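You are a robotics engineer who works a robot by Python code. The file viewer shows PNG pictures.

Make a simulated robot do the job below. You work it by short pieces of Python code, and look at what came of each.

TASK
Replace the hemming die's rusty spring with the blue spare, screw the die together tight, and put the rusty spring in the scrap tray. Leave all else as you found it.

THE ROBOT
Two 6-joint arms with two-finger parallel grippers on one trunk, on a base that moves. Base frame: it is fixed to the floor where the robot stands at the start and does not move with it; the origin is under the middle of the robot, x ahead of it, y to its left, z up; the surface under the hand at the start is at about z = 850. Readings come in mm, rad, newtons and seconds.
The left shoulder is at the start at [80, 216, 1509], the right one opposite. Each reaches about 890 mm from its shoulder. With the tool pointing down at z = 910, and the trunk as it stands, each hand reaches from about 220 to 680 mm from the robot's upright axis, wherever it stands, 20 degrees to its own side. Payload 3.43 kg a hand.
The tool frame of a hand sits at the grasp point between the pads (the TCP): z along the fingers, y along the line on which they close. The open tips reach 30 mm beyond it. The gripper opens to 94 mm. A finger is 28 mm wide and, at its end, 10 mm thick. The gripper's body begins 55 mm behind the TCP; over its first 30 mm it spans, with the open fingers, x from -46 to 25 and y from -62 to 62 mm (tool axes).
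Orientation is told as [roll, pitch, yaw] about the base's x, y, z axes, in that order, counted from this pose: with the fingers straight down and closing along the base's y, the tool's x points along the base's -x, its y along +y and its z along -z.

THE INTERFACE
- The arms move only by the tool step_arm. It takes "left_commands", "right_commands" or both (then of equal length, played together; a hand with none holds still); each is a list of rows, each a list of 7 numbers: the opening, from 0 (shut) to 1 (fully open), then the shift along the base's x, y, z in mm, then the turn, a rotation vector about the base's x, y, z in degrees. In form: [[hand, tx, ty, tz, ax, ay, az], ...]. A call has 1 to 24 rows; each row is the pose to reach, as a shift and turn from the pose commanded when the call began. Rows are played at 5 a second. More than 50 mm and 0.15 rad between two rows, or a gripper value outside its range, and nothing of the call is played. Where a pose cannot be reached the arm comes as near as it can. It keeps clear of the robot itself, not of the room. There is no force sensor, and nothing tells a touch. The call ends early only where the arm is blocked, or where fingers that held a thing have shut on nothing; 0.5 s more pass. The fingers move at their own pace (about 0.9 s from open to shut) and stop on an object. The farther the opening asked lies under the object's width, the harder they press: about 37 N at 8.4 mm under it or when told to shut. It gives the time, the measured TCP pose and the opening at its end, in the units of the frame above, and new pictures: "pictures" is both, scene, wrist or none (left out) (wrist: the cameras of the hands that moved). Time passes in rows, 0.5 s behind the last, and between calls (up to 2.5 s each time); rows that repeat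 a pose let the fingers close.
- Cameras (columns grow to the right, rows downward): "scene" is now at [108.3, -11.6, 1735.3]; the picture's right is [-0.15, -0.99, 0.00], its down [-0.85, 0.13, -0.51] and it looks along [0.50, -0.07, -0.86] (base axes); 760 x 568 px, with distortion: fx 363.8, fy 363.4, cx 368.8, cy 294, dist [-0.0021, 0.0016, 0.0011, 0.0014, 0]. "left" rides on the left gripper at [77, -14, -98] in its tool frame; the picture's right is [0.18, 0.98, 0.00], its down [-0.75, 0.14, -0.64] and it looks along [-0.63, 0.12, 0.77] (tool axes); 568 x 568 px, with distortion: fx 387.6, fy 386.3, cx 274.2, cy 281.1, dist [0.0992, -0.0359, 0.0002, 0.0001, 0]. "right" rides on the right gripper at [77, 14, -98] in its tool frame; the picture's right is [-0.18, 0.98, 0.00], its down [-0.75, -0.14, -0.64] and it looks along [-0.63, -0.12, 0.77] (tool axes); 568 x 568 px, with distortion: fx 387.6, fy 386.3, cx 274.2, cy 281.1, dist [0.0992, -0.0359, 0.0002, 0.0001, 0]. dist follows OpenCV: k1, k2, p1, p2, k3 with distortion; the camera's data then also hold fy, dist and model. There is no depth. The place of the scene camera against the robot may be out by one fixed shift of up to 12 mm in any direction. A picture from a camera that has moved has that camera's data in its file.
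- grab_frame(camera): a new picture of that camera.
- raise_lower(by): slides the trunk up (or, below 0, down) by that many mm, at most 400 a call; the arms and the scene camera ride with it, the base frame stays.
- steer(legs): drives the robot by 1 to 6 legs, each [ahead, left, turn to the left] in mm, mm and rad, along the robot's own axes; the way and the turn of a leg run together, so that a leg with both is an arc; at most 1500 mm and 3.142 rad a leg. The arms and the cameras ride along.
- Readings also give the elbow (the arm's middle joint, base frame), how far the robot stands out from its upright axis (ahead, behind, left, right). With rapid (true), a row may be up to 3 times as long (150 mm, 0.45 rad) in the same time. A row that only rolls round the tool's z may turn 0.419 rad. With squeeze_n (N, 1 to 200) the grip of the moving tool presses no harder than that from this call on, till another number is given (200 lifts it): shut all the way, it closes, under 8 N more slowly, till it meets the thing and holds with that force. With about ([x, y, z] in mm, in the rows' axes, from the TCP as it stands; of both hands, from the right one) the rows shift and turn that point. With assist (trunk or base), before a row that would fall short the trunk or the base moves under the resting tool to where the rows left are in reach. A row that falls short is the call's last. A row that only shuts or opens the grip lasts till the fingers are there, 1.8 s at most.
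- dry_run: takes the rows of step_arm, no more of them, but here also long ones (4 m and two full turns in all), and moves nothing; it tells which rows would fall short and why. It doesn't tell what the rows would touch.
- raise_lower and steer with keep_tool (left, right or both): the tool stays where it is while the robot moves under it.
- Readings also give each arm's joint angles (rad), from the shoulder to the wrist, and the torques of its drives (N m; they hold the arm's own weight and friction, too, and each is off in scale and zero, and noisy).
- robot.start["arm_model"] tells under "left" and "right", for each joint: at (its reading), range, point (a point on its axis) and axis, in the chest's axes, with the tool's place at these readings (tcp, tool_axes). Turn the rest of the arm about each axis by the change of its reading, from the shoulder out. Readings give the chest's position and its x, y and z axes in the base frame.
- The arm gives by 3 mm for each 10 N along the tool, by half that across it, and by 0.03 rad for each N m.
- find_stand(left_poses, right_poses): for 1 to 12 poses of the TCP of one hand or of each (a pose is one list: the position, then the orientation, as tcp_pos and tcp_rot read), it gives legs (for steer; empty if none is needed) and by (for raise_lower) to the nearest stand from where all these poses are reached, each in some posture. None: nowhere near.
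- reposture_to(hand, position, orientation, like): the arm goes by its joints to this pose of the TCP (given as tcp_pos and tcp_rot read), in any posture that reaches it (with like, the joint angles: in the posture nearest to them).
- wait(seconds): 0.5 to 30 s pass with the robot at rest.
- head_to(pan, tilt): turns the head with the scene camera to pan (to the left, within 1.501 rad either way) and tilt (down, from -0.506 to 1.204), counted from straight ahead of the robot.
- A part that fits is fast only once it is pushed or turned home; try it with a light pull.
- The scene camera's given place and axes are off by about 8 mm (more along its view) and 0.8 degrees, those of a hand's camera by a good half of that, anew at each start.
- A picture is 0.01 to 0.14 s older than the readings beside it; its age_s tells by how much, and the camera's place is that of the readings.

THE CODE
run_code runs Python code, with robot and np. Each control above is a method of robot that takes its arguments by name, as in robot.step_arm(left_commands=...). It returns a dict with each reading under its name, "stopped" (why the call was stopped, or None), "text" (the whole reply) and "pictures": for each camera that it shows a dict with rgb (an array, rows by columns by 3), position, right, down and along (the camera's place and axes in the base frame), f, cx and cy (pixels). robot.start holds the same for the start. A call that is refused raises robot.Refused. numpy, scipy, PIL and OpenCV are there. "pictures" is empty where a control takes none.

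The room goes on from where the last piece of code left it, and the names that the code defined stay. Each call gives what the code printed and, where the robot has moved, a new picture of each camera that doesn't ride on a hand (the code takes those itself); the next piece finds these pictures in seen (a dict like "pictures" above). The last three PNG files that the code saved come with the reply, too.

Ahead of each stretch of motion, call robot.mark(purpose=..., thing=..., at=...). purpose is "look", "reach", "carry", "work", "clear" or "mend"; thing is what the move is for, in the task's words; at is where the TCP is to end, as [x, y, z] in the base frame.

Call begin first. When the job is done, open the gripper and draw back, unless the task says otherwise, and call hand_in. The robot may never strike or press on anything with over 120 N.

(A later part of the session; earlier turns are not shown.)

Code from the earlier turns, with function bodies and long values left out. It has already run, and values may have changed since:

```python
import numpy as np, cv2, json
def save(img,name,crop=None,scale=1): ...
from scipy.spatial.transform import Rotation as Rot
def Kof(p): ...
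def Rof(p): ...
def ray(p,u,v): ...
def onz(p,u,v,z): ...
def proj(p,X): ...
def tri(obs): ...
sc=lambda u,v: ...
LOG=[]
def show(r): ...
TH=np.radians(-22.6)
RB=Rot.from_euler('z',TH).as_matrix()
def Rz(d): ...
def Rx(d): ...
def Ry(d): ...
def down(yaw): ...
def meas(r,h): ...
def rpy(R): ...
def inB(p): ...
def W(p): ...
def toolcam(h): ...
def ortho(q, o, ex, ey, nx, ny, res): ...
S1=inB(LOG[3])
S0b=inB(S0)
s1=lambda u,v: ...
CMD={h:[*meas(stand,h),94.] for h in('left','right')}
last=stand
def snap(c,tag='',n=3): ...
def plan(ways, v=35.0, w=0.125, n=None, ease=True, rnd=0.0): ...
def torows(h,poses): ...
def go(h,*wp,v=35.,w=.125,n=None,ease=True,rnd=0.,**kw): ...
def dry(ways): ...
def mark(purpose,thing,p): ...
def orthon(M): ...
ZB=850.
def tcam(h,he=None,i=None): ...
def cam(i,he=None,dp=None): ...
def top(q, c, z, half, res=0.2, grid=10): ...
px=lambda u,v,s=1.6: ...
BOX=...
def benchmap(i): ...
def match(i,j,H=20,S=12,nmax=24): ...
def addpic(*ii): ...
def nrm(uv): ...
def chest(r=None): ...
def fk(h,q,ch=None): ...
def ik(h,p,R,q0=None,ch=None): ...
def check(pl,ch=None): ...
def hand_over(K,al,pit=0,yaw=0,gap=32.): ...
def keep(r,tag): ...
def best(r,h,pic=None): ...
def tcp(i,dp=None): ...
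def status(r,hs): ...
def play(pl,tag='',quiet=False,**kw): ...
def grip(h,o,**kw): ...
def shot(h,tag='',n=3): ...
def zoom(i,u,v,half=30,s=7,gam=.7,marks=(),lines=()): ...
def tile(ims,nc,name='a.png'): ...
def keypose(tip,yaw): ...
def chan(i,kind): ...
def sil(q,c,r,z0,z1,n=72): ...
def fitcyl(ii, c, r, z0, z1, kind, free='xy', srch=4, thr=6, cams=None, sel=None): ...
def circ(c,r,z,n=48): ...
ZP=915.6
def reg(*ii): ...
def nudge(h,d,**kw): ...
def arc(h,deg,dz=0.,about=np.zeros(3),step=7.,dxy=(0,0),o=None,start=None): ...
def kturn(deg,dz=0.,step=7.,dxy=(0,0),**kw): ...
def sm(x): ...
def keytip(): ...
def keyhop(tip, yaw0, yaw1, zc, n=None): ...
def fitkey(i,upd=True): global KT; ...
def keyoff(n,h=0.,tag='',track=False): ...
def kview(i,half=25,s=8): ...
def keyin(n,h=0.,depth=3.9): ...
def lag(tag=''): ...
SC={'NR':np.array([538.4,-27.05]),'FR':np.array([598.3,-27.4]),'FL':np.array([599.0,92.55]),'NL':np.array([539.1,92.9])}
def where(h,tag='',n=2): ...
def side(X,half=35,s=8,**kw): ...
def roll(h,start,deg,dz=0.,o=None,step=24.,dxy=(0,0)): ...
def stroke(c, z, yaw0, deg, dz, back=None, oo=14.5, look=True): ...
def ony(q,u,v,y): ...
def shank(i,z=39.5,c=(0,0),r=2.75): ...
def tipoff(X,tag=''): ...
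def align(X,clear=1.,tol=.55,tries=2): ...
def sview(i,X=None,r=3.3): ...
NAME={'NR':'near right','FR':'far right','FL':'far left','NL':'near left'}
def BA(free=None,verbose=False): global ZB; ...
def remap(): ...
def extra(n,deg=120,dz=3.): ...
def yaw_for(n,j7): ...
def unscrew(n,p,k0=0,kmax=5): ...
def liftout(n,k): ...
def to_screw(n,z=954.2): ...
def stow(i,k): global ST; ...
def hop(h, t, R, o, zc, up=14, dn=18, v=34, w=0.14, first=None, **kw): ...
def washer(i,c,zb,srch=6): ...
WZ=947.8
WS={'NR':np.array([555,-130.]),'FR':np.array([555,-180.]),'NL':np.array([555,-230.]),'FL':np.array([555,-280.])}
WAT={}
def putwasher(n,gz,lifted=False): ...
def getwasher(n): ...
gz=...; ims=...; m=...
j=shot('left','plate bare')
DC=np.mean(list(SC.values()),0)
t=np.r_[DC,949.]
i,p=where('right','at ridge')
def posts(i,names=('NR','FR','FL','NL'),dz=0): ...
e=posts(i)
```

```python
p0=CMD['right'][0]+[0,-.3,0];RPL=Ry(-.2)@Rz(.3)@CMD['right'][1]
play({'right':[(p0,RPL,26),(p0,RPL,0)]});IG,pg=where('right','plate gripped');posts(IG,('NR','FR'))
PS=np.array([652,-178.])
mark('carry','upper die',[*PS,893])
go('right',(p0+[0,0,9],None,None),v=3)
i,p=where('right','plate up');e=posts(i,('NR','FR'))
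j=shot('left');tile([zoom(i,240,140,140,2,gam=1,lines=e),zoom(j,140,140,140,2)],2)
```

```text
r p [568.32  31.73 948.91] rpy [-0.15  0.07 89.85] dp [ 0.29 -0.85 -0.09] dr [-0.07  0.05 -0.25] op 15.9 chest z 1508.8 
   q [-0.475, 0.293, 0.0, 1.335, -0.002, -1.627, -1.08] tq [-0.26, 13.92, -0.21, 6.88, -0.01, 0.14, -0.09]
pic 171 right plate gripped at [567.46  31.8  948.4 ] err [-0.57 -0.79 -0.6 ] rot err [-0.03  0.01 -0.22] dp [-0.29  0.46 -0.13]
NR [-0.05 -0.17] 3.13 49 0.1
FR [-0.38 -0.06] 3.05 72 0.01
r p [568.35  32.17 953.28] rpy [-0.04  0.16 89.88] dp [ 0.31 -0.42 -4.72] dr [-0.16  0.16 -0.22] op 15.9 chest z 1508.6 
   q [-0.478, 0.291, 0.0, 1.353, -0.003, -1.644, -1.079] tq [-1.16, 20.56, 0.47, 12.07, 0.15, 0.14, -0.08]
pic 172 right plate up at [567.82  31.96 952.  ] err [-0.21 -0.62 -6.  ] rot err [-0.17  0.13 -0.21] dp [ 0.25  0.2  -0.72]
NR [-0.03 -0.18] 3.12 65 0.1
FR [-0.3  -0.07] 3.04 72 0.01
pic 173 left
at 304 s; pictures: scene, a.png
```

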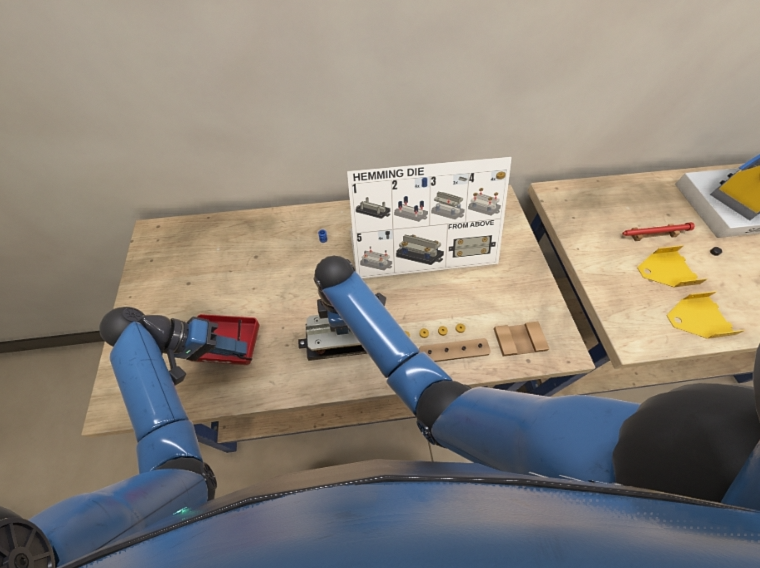

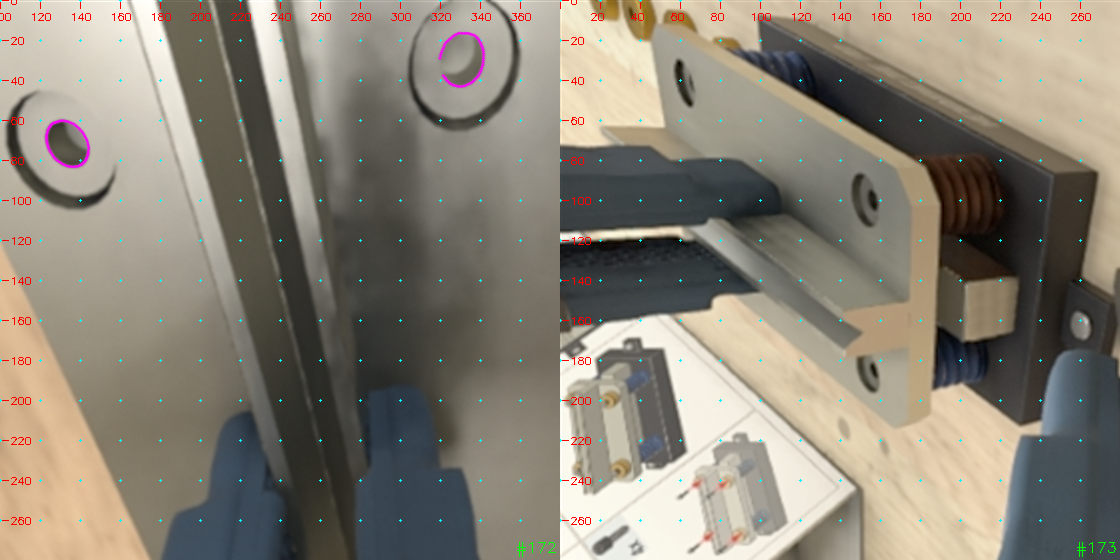

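```python
go('right',(p0+[0,0,21],None,None),v=4)
IFREE,p=where('right','plate free');e=posts(IFREE,('NR','FR'))
JFREE=shot('left');tile([zoom(IFREE,240,140,140,3,gam=1,lines=e),zoom(JFREE,140,140,140,3)],2)
```

```text
r p [569.15  32.86 969.12] rpy [-0.2   0.06 90.01] dp [ 1.11  0.27 -0.88] dr [-0.06  0.   -0.09] op 15.9 chest z 1508.7 
   q [-0.478, 0.293, 0.0, 1.403, -0.003, -1.693, -1.08] tq [-0.7, 20.39, 0.38, 11.01, 0.0, -0.17, 0.04]
pic 174 right plate free at [568.21  32.67 964.71] err [ 0.18  0.08 -5.29] rot err [-0.2   0.07 -0.18] dp [-0.6  -0.29 -4.1 ]
NR [-0.17  0.04] 3.11 42 0.09
FR [-0.2   0.16] 3.0 56 0.09
pic 175 left
at 305 s; pictures: scene, a.png
```

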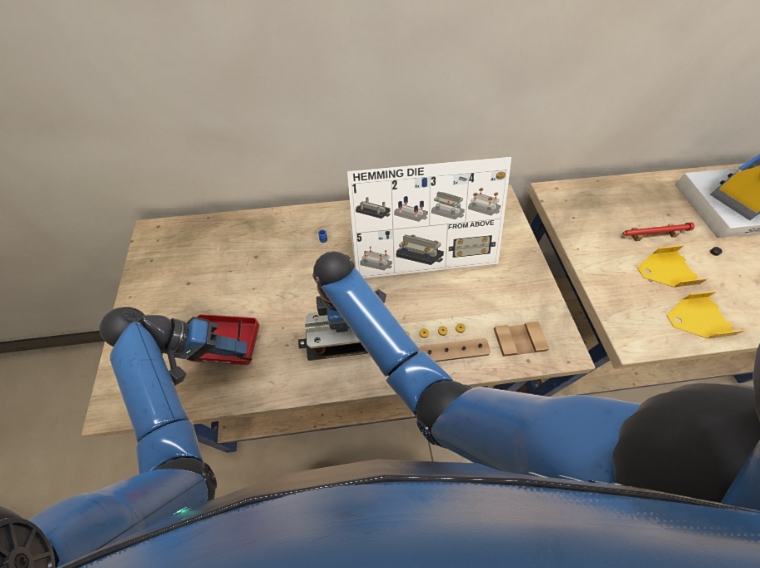

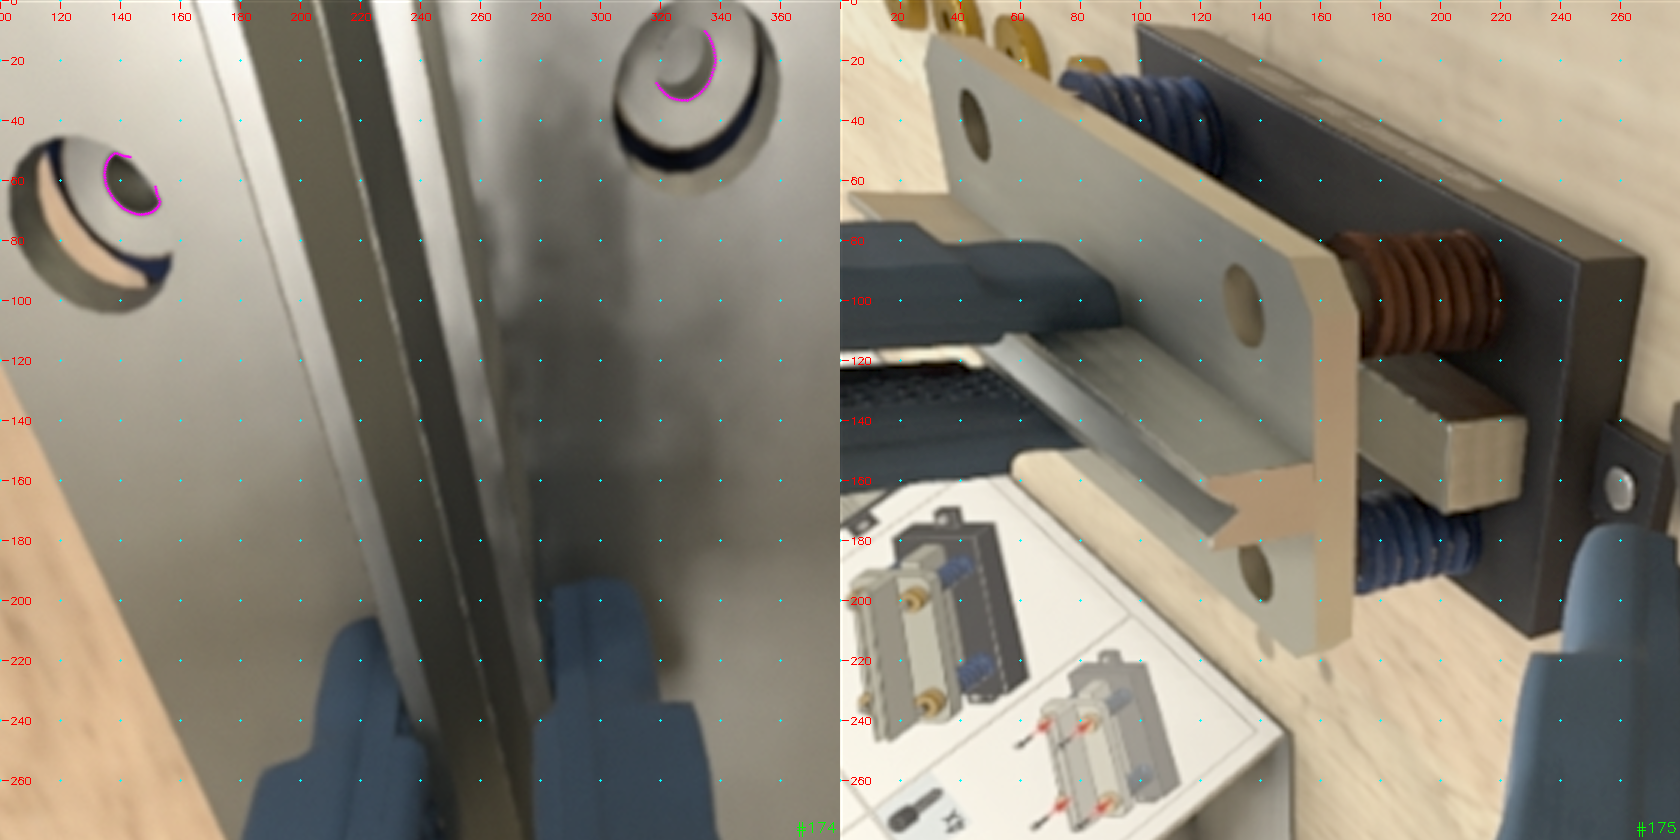

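```python
i,p=where('right','plate free again')
a=CMD['right'][0].copy();CFREE=a.copy();t=np.r_[PS,905.]
pl=plan({'right':[(a+[0,0,18],None,None),(np.r_[(a+(t-a)*.9)[:2],a[2]+18],None,None),(t+[0,0,30],None,None),(t,None,None)]},v=24,rnd=.7);assert check(pl)
play(pl);i,p=where('right','plate over bench')
save(LOG[i]['rgb'],'a.png',None,1.5)
j=shot('left','open die');reg(j);LO=j;save(zoom(j,160,115,115,4),'b.png')
```

```text
pic 176 right plate free again at [568.26  32.68 964.75] err [ 0.23  0.09 -5.25] rot err [-0.21  0.08 -0.17] dp [-0.55 -0.28 -4.06]
check right 14 rows, min margin (0.25, 4) end q [ 0.    0.41  0.    1.02  0.   -1.43 -1.56]
r p [ 652.32 -179.53  904.94] rpy [-0.22  0.07 90.  ] dp [ 0.32 -1.53 -0.06] dr [-0.06 -0.02 -0.1 ] op 15.9 chest z 1508.2 
   q [0.002, 0.41, 0.0, 1.026, -0.002, -1.431, -1.559] tq [-0.26, 23.07, 0.07, 11.0, 0.01, -0.01, -0.01]
no bench match 177
pic 177 right plate over bench at [ 652.   -179.38  905.04] err [-0.   -1.38  0.04] rot err [-0.06 -0.05 -0.09] dp [0. 0. 0.]
pic 178 left open die
at 309 s; pictures: scene, a.png, b.png
```

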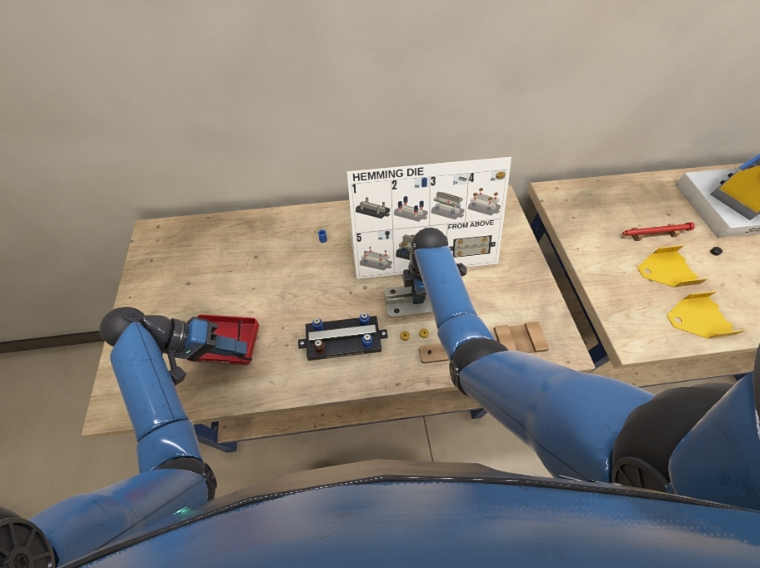

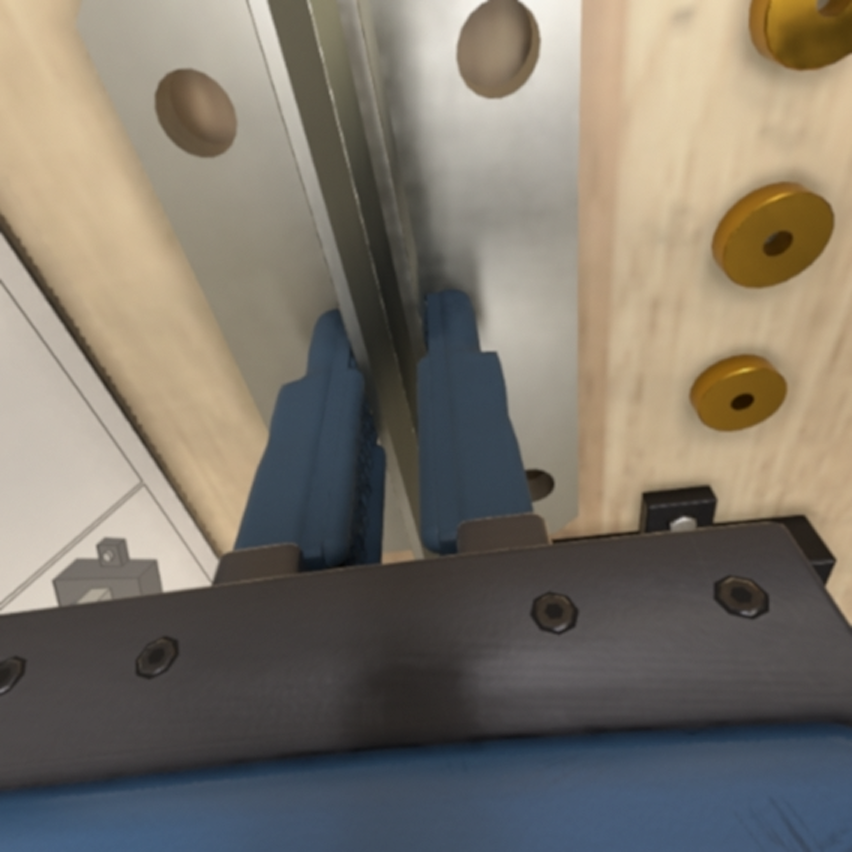

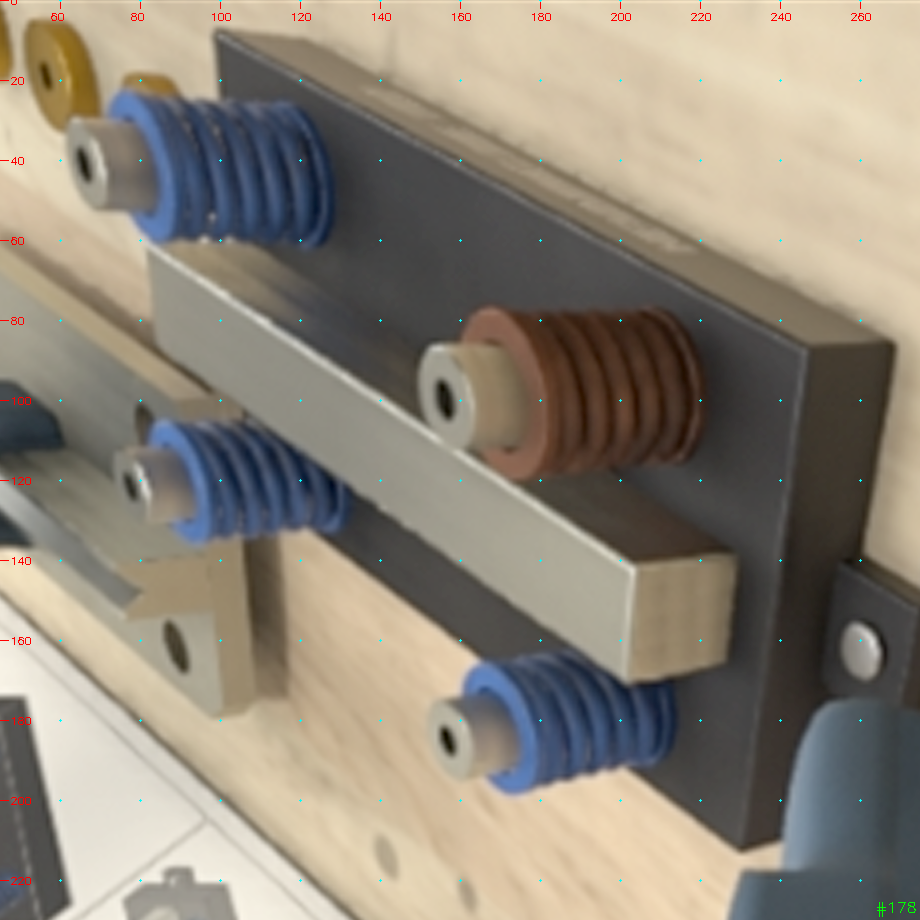

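```python
for n in('NR','FR'): print(n,WAT[n],washer(177,WAT[n],ZB,8))
go('right',(np.r_[PS,892.3],None,None),v=4);IDOWN=shot('right','plate down');CDOWN=[CMD['right'][0].copy(),CMD['right'][1].copy()]
BOX['plate']=(604,700,-267,-91,35)
for n in('NR','FR'): print(n,WAT[n],washer(IDOWN,WAT[n],ZB,8))
x,y,hd=last['robot x, y, heading'];B0=RB.T@np.array([x,y,0]);H0=hd-TH;print('base',B0,np.degrees(H0))
def stand_of(legs):
    p=B0[:2].copy();h=H0
    for f,l,t in legs:
        s=1 if abs(t)<1e-6 else np.sin(t/2)/(t/2);p+=s*(Rz(np.degrees(h+t/2))[:2,:2]@[f,l]);h+=t
    return p,np.degrees(h).round(1)
for a in(920,980,1040,1100,1200):
    r=robot.find_stand(right_poses=[W([a,60,897])+[0,0,float(TH)]])
    print(a,r['text'].replace('\n',' '),stand_of(r['legs']) if r.get('legs') is not None else None)
SPARE=onz(cam(4),*px(334,526),849+36.5);print('spare',SPARE,fitcyl([4],SPARE,12.5,ZB,ZB+36.5,'b','xyrt',6))
print('springs',fitcyl([LO],SC['NR'],12.5,868,905,'b','rbt',6),fitcyl([LO],SC['FL'],12.5,868,905,'b','rbt',6))
for z in (875,880):print([onz(cam(1),*px(u,v),z) for u,v in[(437,207),(297,350),(478,490),(618,392)]])
for z in(150,250,350): print(z,[onz(cam(7),*px(u,v),z) for u,v in[(790,112),(722,127),(690,480),(909,140),(748,97)]])
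save(top(cam(1),(600,330),877,(110,130),.25,20),'a.png')
```

```text
washer rim 554.82 -128.71 72 0.43 hole 554.88 -128.66 3.15 72 0.0
NR [ 554.77 -128.85] [ 554.88 -128.66]
washer rim 555.49 -180.56 72 0.29 hole 555.27 -180.4 3.26 72 0.1
FR [ 555.71 -180.26] [ 555.27 -180.4 ]
r p [ 653.46 -178.13  893.39] rpy [-0.15  0.07 90.01] dp [ 1.46 -0.13  1.09] dr [-0.07  0.05 -0.09] op 15.9 chest z 1508.2 
   q [0.0, 0.431, 0.0, 0.953, -0.002, -1.379, -1.557] tq [-1.01, 23.48, 0.84, 10.96, 0.01, 0.08, -0.07]
pic 179 right plate down
washer rim 555.24 -128.54 72 0.44 hole 555.26 -128.6 3.16 72 0.0
NR [ 554.77 -128.85] [ 555.26 -128.6 ]
washer rim 555.76 -180.35 55 0.23 hole 555.69 -180.26 3.28 72 0.01
FR [ 555.71 -180.26] [ 555.69 -180.26]
base [75.99 31.09  0.  ] 0.5411248874633084
920 legs: [[0.0, 0.0, 1.047]] by: -300.0 (array([75.99, 31.09]), np.float64(60.5))
980 legs: None by: None None
1040 legs: None by: None None
1100 legs: None by: None None
1200 legs: None by: None None
spare [905.04  62.03 885.5 ] {'x': 909.4, 'y': 61.09, 'r': 11.9, 'b': 848.9, 't': 882.58, 'h': 0.0, 'n': 72, 'med': 0.01}
springs {'x': 537.81, 'y': -27.02, 'r': 11.93, 'b': -385.41, 't': 904.85, 'h': 0.0, 'n': 22, 'med': 0.12} {'x': 598.26, 'y': 92.79, 'r': 12.07, 'b': 868.0, 't': 904.74, 'h': 0.0, 'n': 22, 'med': 0.09}
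[array([531.53, 277.16, 875.  ]), array([644.56, 253.93, 875.  ]), array([677.63, 408.04, 875.  ]), array([562.95, 430.62, 875.  ])]
[array([530.11, 276.25, 880.  ]), array([641.37, 253.39, 880.  ]), array([673.92, 405.07, 880.  ]), array([561.04, 427.29, 880.  ])]
150 [array([  71.66, -221.27,  150.  ]), array([ 152.91, -221.14,  150.  ]), array([141.73, 415.04, 150.  ]), array([ -82.72, -155.76,  150.  ]), array([ 125.69, -249.5 ,  150.  ])]
250 [array([ 116.86, -251.49,  250.  ]), array([ 189.14, -251.37,  250.  ]), array([179.19, 314.62, 250.  ]), array([ -20.49, -193.21,  250.  ]), array([ 164.92, -276.6 ,  250.  ])]
350 [array([ 162.05, -281.71,  350.  ]), array([ 225.37, -281.61,  350.  ]), array([216.65, 214.21, 350.  ]), array([  41.73, -230.65,  350.  ]), array([ 204.15, -303.71,  350.  ])]
at 310 s; pictures: scene, a.png
```

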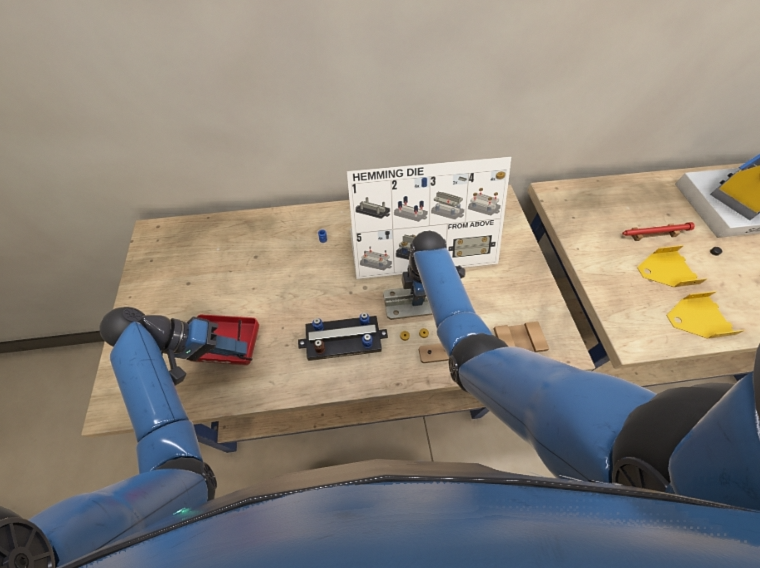

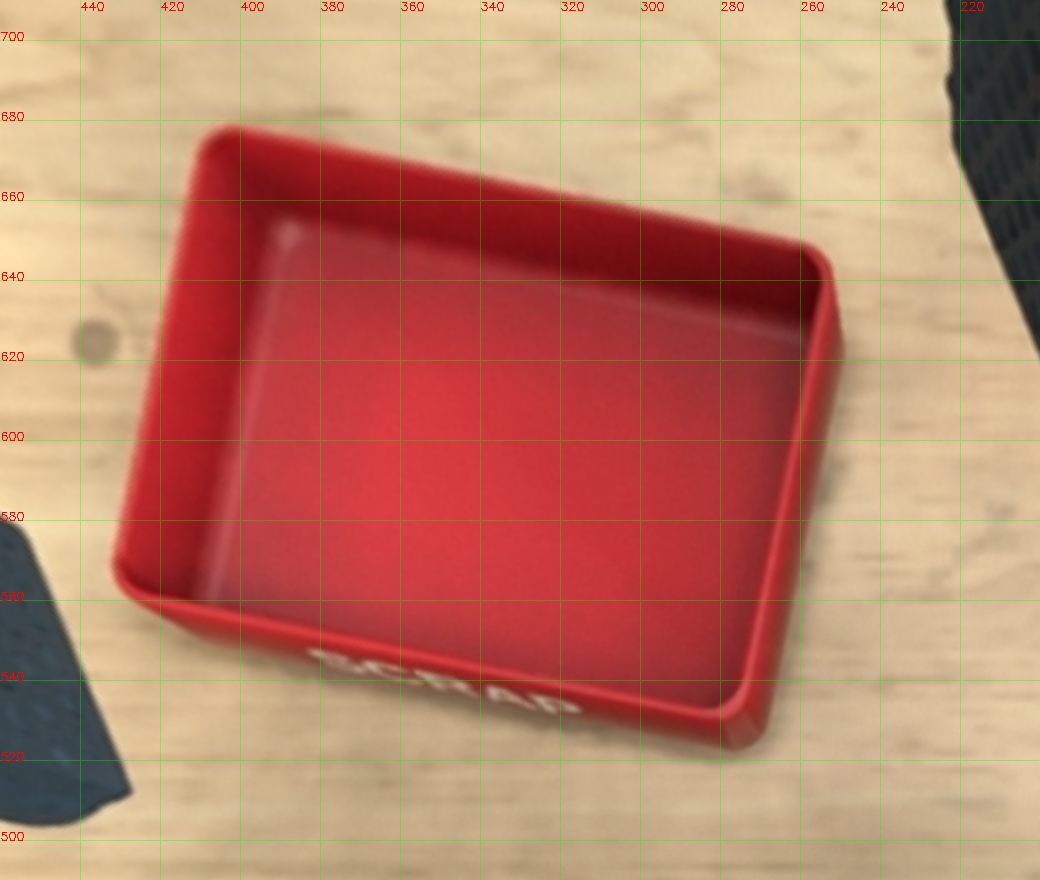

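```python
nudge('right',[0,0,-2],n=1);IDOWN=shot('right','plate down');CDOWN=[CMD['right'][0].copy(),CMD['right'][1].copy()]
p0,R,_=CMD['right'];t=np.array([560,-150,985.])
mark('clear','upper die',t)
pl=plan({'right':[(p0+[0,0,40],None,34),(t,down(20),36)]},w=.145,rnd=.5);pl['right']=[(p0,R,32),(p0+[0,0,8],R,32)]+[(a,b,max(32,o)) for a,b,o in pl['right']]
print([x[0].round(0).tolist() for x in pl['right'][:6]])
pl['right']=[(p0,R,32),(p0+[0,0,8],R,32),(p0+[0,0,28],R,32)]
sv=CMD['right'];CMD['right']=[p0+[0,0,28],R,32];pl['right']+=plan({'right':[(t,down(20),36)]},w=.14)['right'];CMD['right']=sv
assert check(pl);play(pl)
def resync(r):
    for h in CMD:
        p,R=best(r,h);CMD[h]=[p,R,CMD[h][2]];print(h,p,rpy(R))
def ride(f,**kw):
    c0,R0_=chest(last);r=keep(f(**kw),'base');c1,R1=chest(r);print('stopped',r['stopped'],'base',r['robot x, y, heading'],'chest',c1,r['stands out'])
    dyaw=np.degrees(Rot.from_matrix(R1@R0_.T).as_rotvec()[2])
    for h in CMD:
        p,R=best(r,h);Rc=CMD[h][1] if kw.get('keep_tool') in(h,'both') else Rz(dyaw)@CMD[h][1]
        print(h,p,rpy(R),'rot diff',Rot.from_matrix(R@Rc.T).as_rotvec(degrees=True));CMD[h]=[p,Rc,CMD[h][2]]
    return r
mark('reach','rusty spring',[*SC['NL'],918])
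r=ride(robot.steer,legs=[[0,0,np.radians(27)]])
S2=inB(r['pictures']['scene'])
i,p=where('right','after turn');save(LOG[i]['rgb'],'a.png',None,1.5)
```

```text
r p [ 653.17 -178.14  892.9 ] rpy [-0.06  0.07 90.01] dp [ 1.17 -0.14  2.6 ] dr [-0.07  0.14 -0.09] op 15.9 chest z 1508.3 
   q [0.0, 0.431, 0.0, 0.949, -0.002, -1.379, -1.557] tq [-0.5, 21.65, 0.18, 9.81, -0.29, 0.21, 0.11]
pic 180 right plate down
[[652.0, -178.0, 890.0], [652.0, -178.0, 898.0], [652.0, -178.0, 905.0], [650.0, -178.0, 928.0], [641.0, -175.0, 937.0], [630.0, -171.0, 943.0]]
check right 13 rows, min margin (0.2, 4) end q [-0.07  0.12  0.    1.68 -0.   -1.8  -0.26]
r p [ 558.77 -150.56  985.94] rpy [ 0.07  0.04 19.66] dp [-1.23 -0.56  0.94] dr [ 0.05  0.06 -0.34] op 34.7 chest z 1508.9 
   q [-0.07, 0.124, 0.0, 1.682, 0.0, -1.806, -0.26] tq [-0.87, 10.48, 0.33, 7.46, -0.14, 0.13, -0.06]
stopped None base [84.9, -2.1, 0.098] chest [  77.43   31.8  1508.5 ] [527.0, 394.0, 444.0, 331.0]
left [354.18 451.01 992.58] [-45.08  -0.11  27.67] rot diff [-0.02 -0.14  0.08]
right [588.28  93.05 987.16] [-0.24  0.07 47.37] rot diff [-0.22 -0.13 -0.22]
pic 182 right after turn at [588.08  92.19 986.34] err [-0.2  -0.86 -0.82] rot err [-0.17 -0.11 -0.55] dp [ 0.64 -1.25 -0.24]
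at 315 s; pictures: scene, a.png
```

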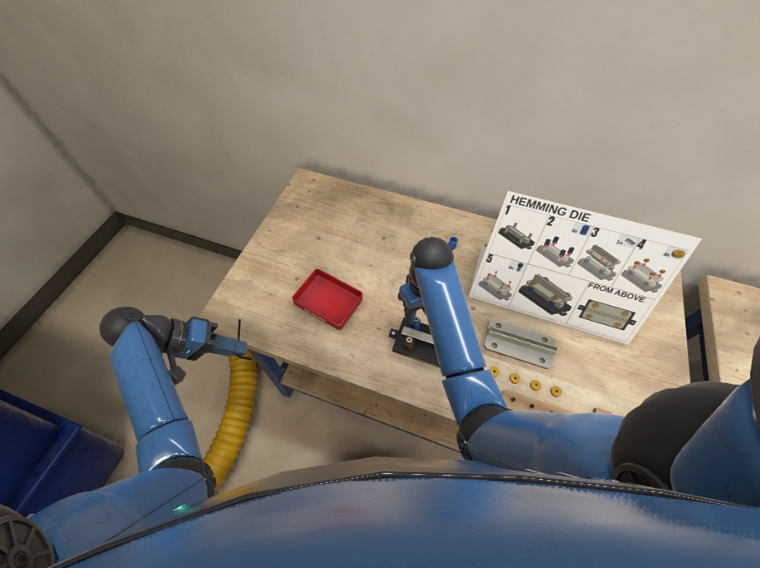

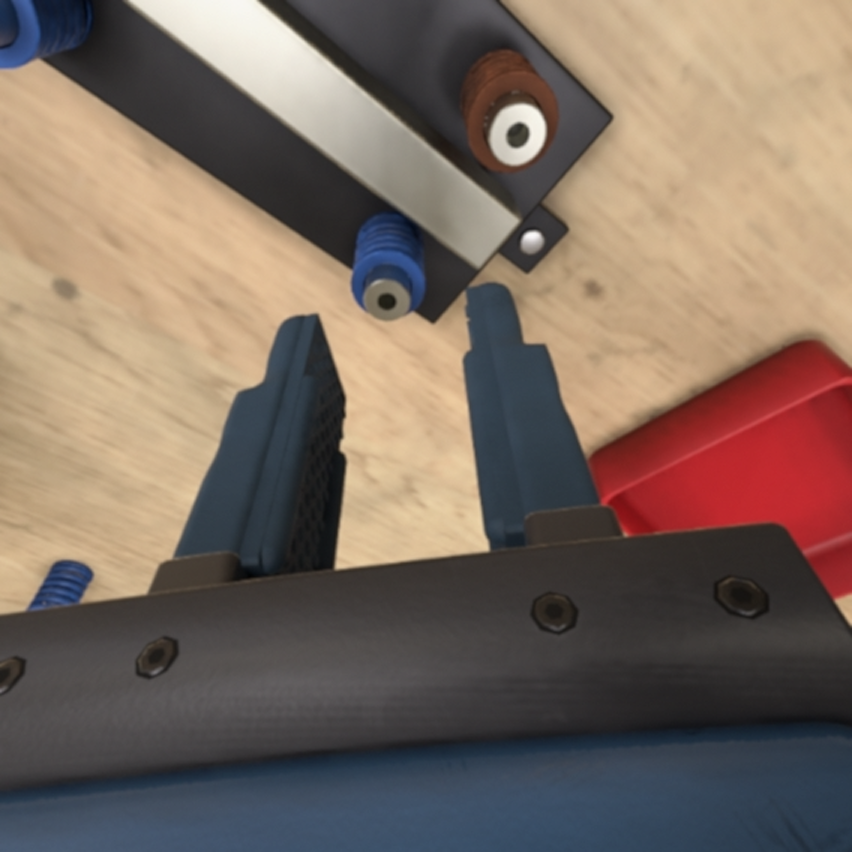

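```python
c=onz(S2,123,446,0);print('blue cabinet foot',c,[onz(S2,80,427,z) for z in(200,300,400)],[onz(S2,0,390,z) for z in(300,600)])
t=np.r_[SC['NL'],918.5];mark('reach','rusty spring',t)
pl=plan({'right':[(t+[0,0,42],down(0),36),(t+[0,0,6],down(0),36),(t,down(0),36)]},v=20,w=.14,rnd=.4);assert check(pl);play(pl)
i,p=where('right','at rusty');posts(i,('NL',))
d=t-p;p0=CMD['right'][0]+.7*d;R=CMD['right'][1];assert np.linalg.norm(d)<4
play({'right':[(p0,R,32),(p0,R,0)]});IRG,pg=where('right','rusty gripped');posts(IRG,('NL',));assert 20<last['right_opening']<26
TRAY=np.array([592,325.])
mark('carry','rusty spring',[*TRAY,900])
go('right',(p0+[0,0,8],None,None),v=5);assert best(last,'right')[0][2]-CMD['right'][0][2]>-3
go('right',(p0+[0,0,66],None,None),v=16);IRL,p=where('right','rusty lifted')
tile([zoom(j,268,235,90,3,gam=.7) for j in(i,IRG,IRL)],3)
```

```text
blue cabinet foot [  31.52 1182.29    0.  ] [array([  47.88, 1265.65,  200.  ]), array([  56.36, 1188.01,  300.  ]), array([  64.85, 1110.36,  400.  ])] [array([  60.64, 1589.07,  300.  ]), array([  85.2 , 1272.32,  600.  ])]
check right 10 rows, min margin (0.21, 4) end q [-0.14  0.01  0.    1.61  0.   -1.61  0.64]
r p [538.54  91.91 915.44] rpy [-0.34  0.13 -0.24] dp [ 0.33 -1.24 -3.06] dr [-0.34  0.13 -0.24] op 34.7 chest z 1508.1 
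   q [-0.148, 0.01, 0.0, 1.595, -0.003, -1.611, 0.646] tq [-0.04, 9.26, 0.71, 6.36, -0.06, 0.04, -0.05]
pic 183 right at rusty at [537.98  92.51 915.04] err [-0.23 -0.64 -3.46] rot err [-0.35  0.07 -0.22] dp [-0.53  0.22  0.05]
NL [-0.21 -0.25] 2.88 72 0.09
r p [539.57  92.56 919.16] rpy [ 0.1   0.25 -0.27] dp [ 1.2  -1.04 -1.77] dr [ 0.1   0.25 -0.27] op 24.5 chest z 1508.1 
   q [-0.143, 0.009, 0.0, 1.609, 0.003, -1.62, 0.641] tq [-0.15, 8.64, 0.8, 6.4, 0.08, 0.01, -0.01]
pic 184 right rusty gripped at [539.07  92.78 918.88] err [ 0.7  -0.82 -2.04] rot err [ 0.11  0.22 -0.24] dp [0.08 0.58 0.19]
NL [-0.18 -0.25] 2.88 72 0.1
r p [539.3   92.23 926.44] rpy [ 0.08  0.27 -0.27] dp [ 0.93 -1.37 -2.48] dr [ 0.09  0.27 -0.27] op 24.5 chest z 1508.1 
   q [-0.143, 0.007, 0.0, 1.634, 0.003, -1.644, 0.641] tq [-0.7, 7.96, 0.28, 7.43, 0.02, 0.05, 0.02]
r p [538.99  92.48 985.41] rpy [ 0.1   0.23 -0.35] dp [ 0.63 -1.12 -1.51] dr [ 0.1   0.23 -0.35] op 24.5 chest z 1508.1 
   q [-0.143, 0.016, 0.0, 1.812, 0.003, -1.829, 0.642] tq [-0.57, 8.91, 0.63, 7.01, 0.08, 0.05, 0.09]
pic 185 right rusty lifted at [539.3   93.1  985.34] err [ 0.94 -0.5  -1.58] rot err [ 0.09  0.21 -0.27] dp [ 0.74  0.11 -0.24]
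at 322 s; pictures: scene, a.png
```

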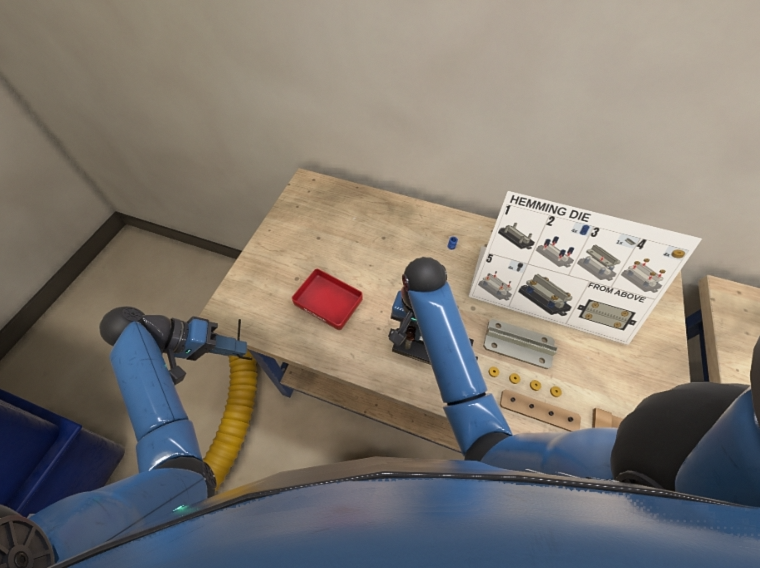

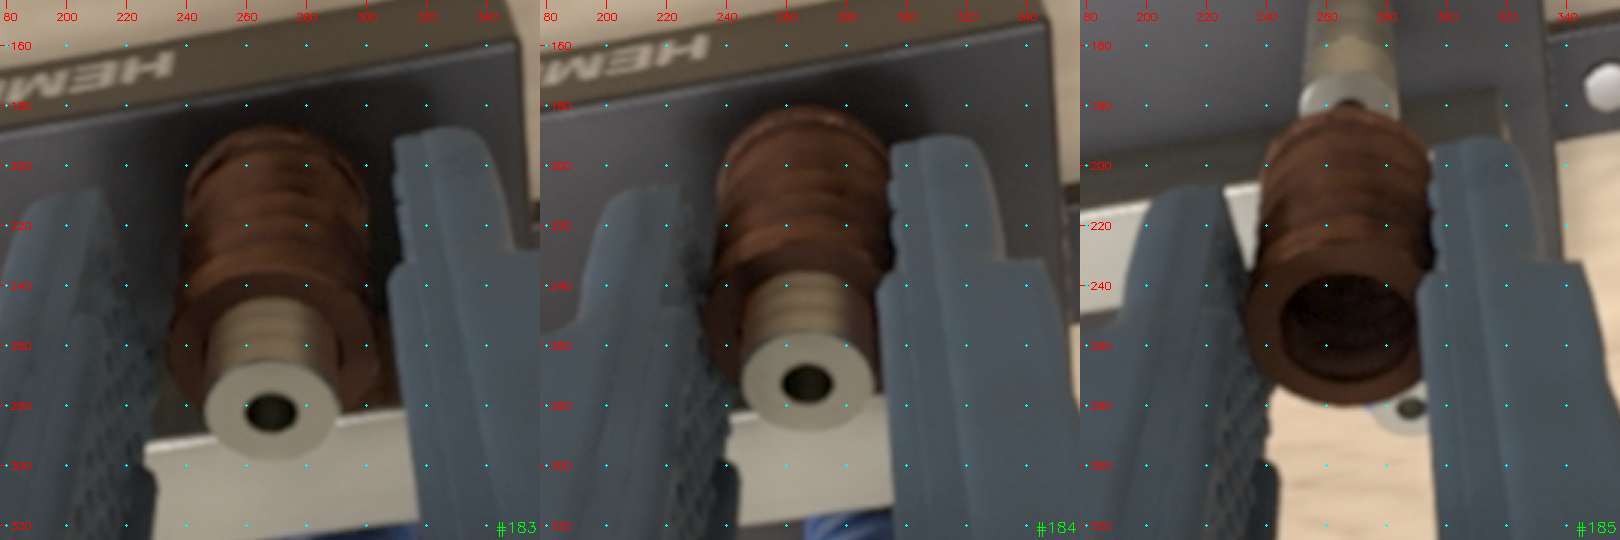

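```python
r=ride(robot.steer,legs=[[15,-13,np.radians(23)]])
t=np.r_[TRAY,908.]
pl=plan({'right':[(t+[0,0,60],down(15),0),(t+[0,0,5],down(15),0),(t,down(15),0)]},v=24,w=.14,rnd=.6);assert check(pl);play(pl)
i,p=where('right','in tray');save(LOG[i]['rgb'],'a.png',None,1.5)
c,Rc=chest()
for dz in(100,130,160,190):
    print(dz,[ik('right',np.array([909.4,61.1,z]),down(5),None,(c-[0,0,dz],Rc))[1:] for z in(896,950)])
```

```text
stopped None base [102.3, -11.3, 0.501] chest [  98.46   30.7  1508.9 ] [491.0, 393.0, 442.0, 375.0]
left [188.5  524.71 992.32] [-44.92  -0.07  50.62] rot diff [ 0.11  0.02 -0.04]
right [497.64 267.77 985.66] [ 0.17  0.29 22.78] rot diff [ 0.04  0.33 -0.29]
check right 9 rows, min margin (0.19, 4) end q [-0.03  0.31  0.    1.18 -0.   -1.49  0.66]
r p [591.76 323.72 907.21] rpy [ 0.32  0.2  14.83] dp [-0.24 -1.28 -0.79] dr [ 0.26  0.28 -0.17] op 24.5 chest z 1508.1 
   q [-0.028, 0.302, 0.0, 1.194, 0.007, -1.494, 0.663] tq [-0.58, 13.43, 0.15, 6.83, -0.02, -0.03, 0.03]
no bench match 187
pic 187 right in tray at [591.57 324.12 906.48] err [-0.43 -0.88 -1.52] rot err [ 0.24  0.26 -0.21] dp [0. 0. 0.]
100 [(np.float64(0.4918500796609794), 2), (np.float64(0.395755061437407), 4)]
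130 [(np.float64(0.48494670306350285), 4), (np.float64(0.29857755161888533), 4)]
160 [(np.float64(0.3752867739405372), 4), (np.float64(0.2115008201877182), 4)]
190 [(np.float64(0.2804751804515522), 4), (np.float64(0.13170895537927096), 4)]
at 326 s; pictures: scene, a.png
```

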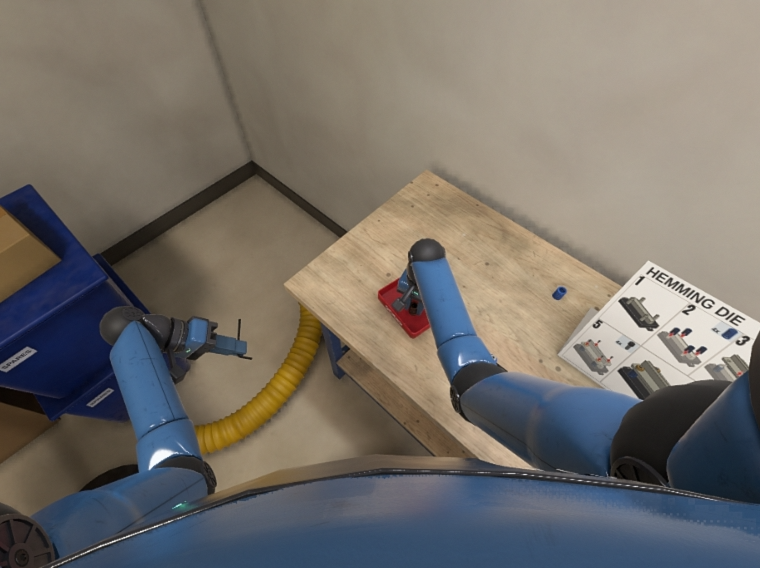

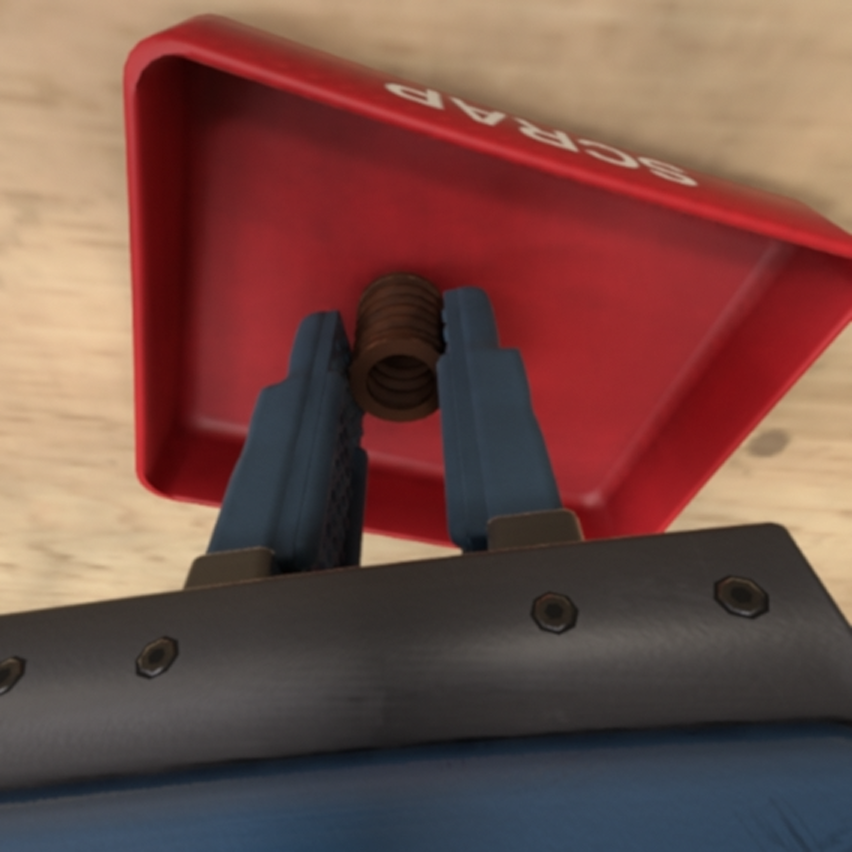

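```python
S3=inB(LOG[186])
print('poster top left',tri([(S0b,465.2,159.2),(S1,347.5,171),(S2,507.5,191),(S3,649,261)]),[ony(S,u,v,-22) for S,u,v in[(S0b,465.2,159.2)]],[onz(S3,649,261,z) for z in(1100,1150,1200)],onz(cam(2),*px(521,481),ZB))
nudge('right',[0,0,-7.3],n=3)
p0,R,_=CMD['right'];mark('clear','rusty spring',p0+[0,0,45])
play({'right':[(p0,R,38),(p0+[0,0,8],R,38),(p0+[0,0,28],R,38),(p0+[0,0,48],R,38)]},quiet=True);i=shot('right','rusty in tray')
t=np.array([909.4,62,1040.]);mark('reach','blue spare spring',[909.4,61,896])
pl=plan({'right':[([760,215,1010],down(-75),38),(t,down(-90),38)]},v=36,w=.145,rnd=1.5);assert check(pl);play(pl)
j,p=where('right','over spare')
save(LOG[i]['rgb'],'a.png',None,1.2);save(LOG[j]['rgb'],'b.png',None,1.5)
```

```text
poster top left (array([ 933.5 ,  -21.52, 1090.78]), [np.float64(1.8884898231494531), np.float64(3.7197032570896287), np.float64(2.8399061481159937), np.float64(2.826515332889607)]) [array([ 959.05,  -22.  , 1072.97])] [array([ 918.47,  -19.89, 1100.  ]), array([ 859.99,   -9.92, 1150.  ]), array([ 801.51,    0.06, 1200.  ])] [751.87 -22.62 848.9 ]
r p [591.48 324.58 900.37] rpy [ 0.31  0.29 14.83] dp [-0.52 -0.42 -0.33] dr [ 0.23  0.36 -0.17] op 24.5 chest z 1508.1 
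   q [-0.03, 0.311, 0.0, 1.161, 0.007, -1.471, 0.665] tq [-0.6, 14.7, 0.36, 6.16, -0.1, 0.21, 0.03]
pic 188 right rusty in tray
check right 18 rows, min margin (0.28, 4) end q [ 0.72  0.8   0.    0.77 -0.   -1.57  1.74]
r p [ 908.02   64.31 1040.18] rpy [  0.11   0.18 -90.19] dp [-1.38  2.31  0.18] dr [ 0.18 -0.11 -0.19] op 38.2 chest z 1509.2 
   q [0.719, 0.789, 0.0, 0.789, 0.003, -1.576, 1.751] tq [0.13, 21.88, 0.55, 6.81, 0.14, 0.12, 0.05]
pic 189 right over spare at [ 909.88   63.43 1039.8 ] err [ 0.48  1.43 -0.2 ] rot err [ 0.13 -0.23 -0.3 ] dp [ 1.57 -0.29  0.14]
at 333 s; pictures: scene, a.png, b.png
```

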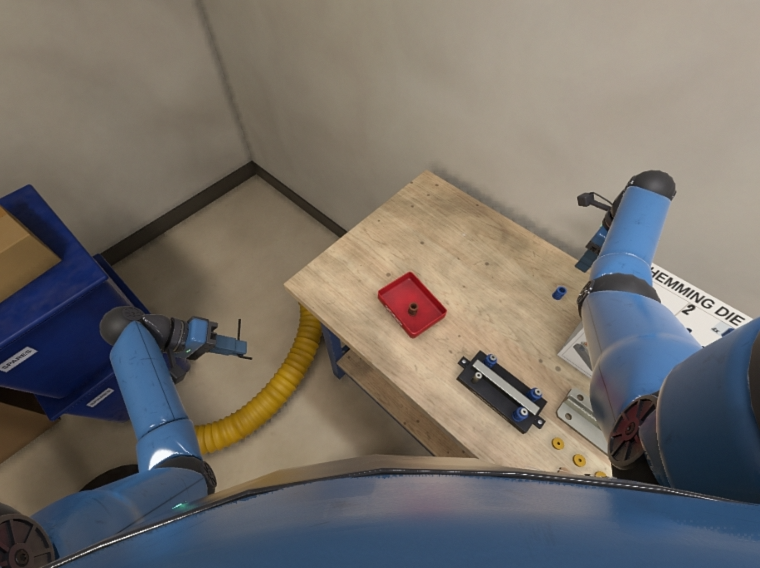

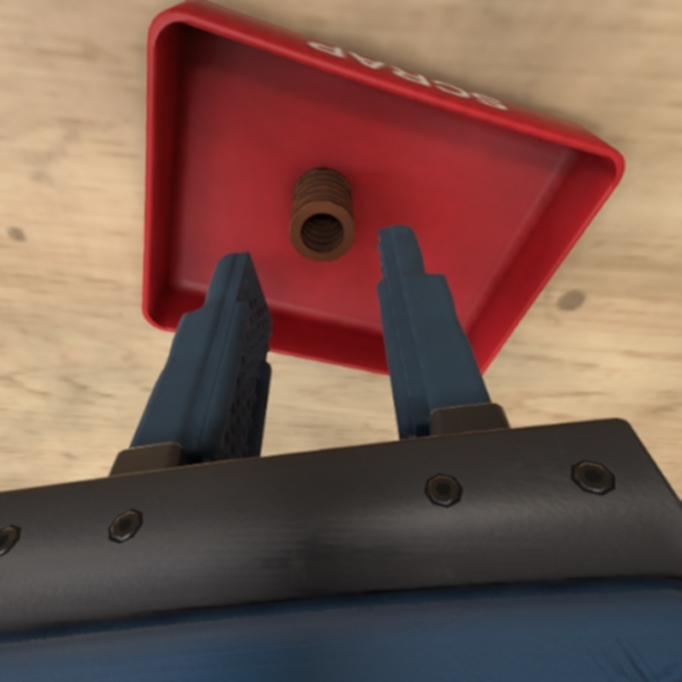

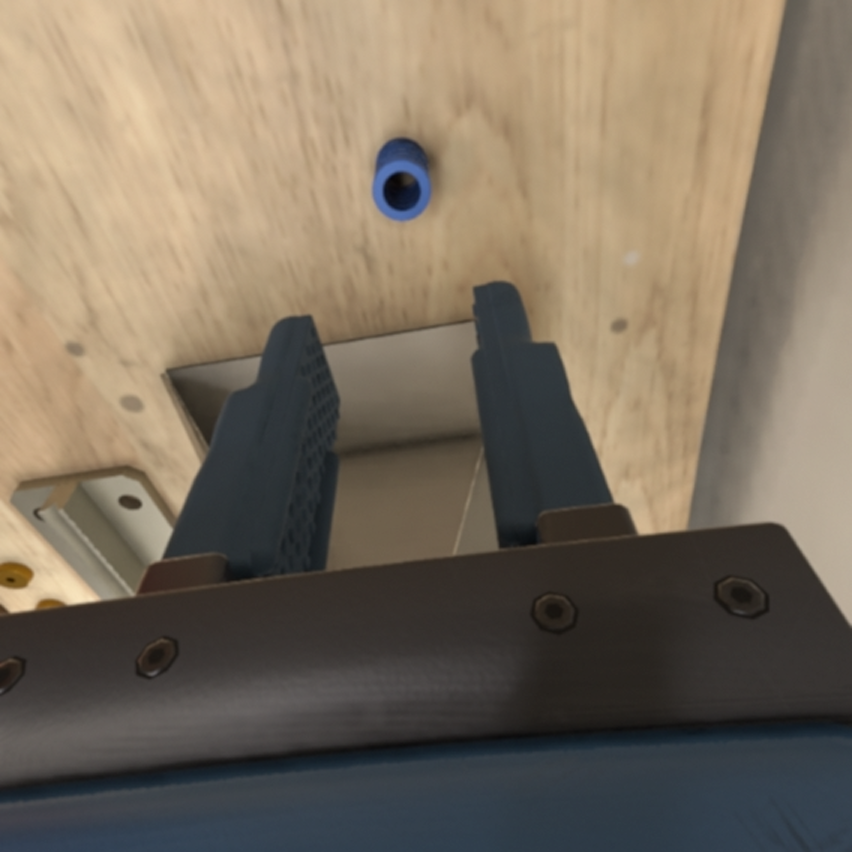

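```python
f=fitcyl([4,189],[909.4,61.1],12,ZB,ZB+34,'b','xyrt',6);print(f)
r=ride(robot.raise_lower,by=-105)
i,p=where('right','above spare')
f=fitcyl([i],[f['x'],f['y']],12,ZB,ZB+34,'b','xyr',6);print(f);ims=[zoom(i,268,215,70,4,lines=fitcyl.edges)]
t=np.array([f['x'],f['y'],897.]);d=t-p;print(d);assert np.hypot(*d[:2])<6
p0,R,_=CMD['right'];R=Rot.from_rotvec(-Rot.from_matrix(tcp(i)[1]@down(-90).T).as_rotvec()).as_matrix()@R
play({'right':[(p0+d*[1,1,s],R,38) for s in(.15,.42,.7,.9,1)]})
i,p=where('right','at spare');f=fitcyl([i],[f['x'],f['y']],12,ZB,ZB+34,'b','xyr',5);print(f,np.array([f['x'],f['y'],897.])-p,rpy(tcp(i)[1]));ims+=[zoom(i,268,225,70,4,lines=fitcyl.edges)]
tile(ims,2)
```

```text
{'x': 908.56, 'y': 60.96, 'r': 12.11, 'b': 848.9, 't': 883.14, 'h': 0.0, 'n': 144, 'med': 0.16}
stopped None base [102.4, -11.2, 0.501] chest [  98.79   30.18 1404.3 ] [628.0, 393.0, 443.0, 666.0]
left [189.93 525.3  887.31] [-44.92  -0.06  50.59] rot diff [ 0.1   0.02 -0.07]
right [908.76  62.99 935.67] [  0.12   0.23 -90.34] rot diff [ 0.23 -0.12 -0.34]
pic 190 right above spare at [910.09  63.72 934.91] err [ 1.33  0.74 -0.76] rot err [ 0.22 -0.12 -0.32] dp [ 0.82  0.97 -0.33]
{'x': 908.64, 'y': 60.9, 'r': 12.09, 'b': 848.9, 't': 882.9, 'h': 0.0, 'n': 72, 'med': 0.16}
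[ -1.45  -2.82 -37.91]
r p [908.5   60.54 897.71] rpy [  0.11   0.22 -90.33] dp [ 1.2   0.38 -0.05] dr [ 0.44 -0.23 -0.65] op 38.2 chest z 1404.2 
   q [0.724, 0.819, 0.0, 0.614, 0.003, -1.429, 1.747] tq [-0.39, 21.54, 0.58, 6.24, 0.01, 0.21, 0.06]
pic 191 right at spare at [908.32  61.06 897.23] err [ 1.01  0.9  -0.53] rot err [ 0.41 -0.26 -0.62] dp [-0.17  0.71 -0.06]
{'x': 908.6, 'y': 60.98, 'r': 12.05, 'b': 848.9, 't': 882.9, 'h': 0.0, 'n': 72, 'med': 0.21} [ 0.28 -0.08 -0.23] [  0.14   0.19 -90.3 ]
at 336 s; pictures: scene, a.png
```

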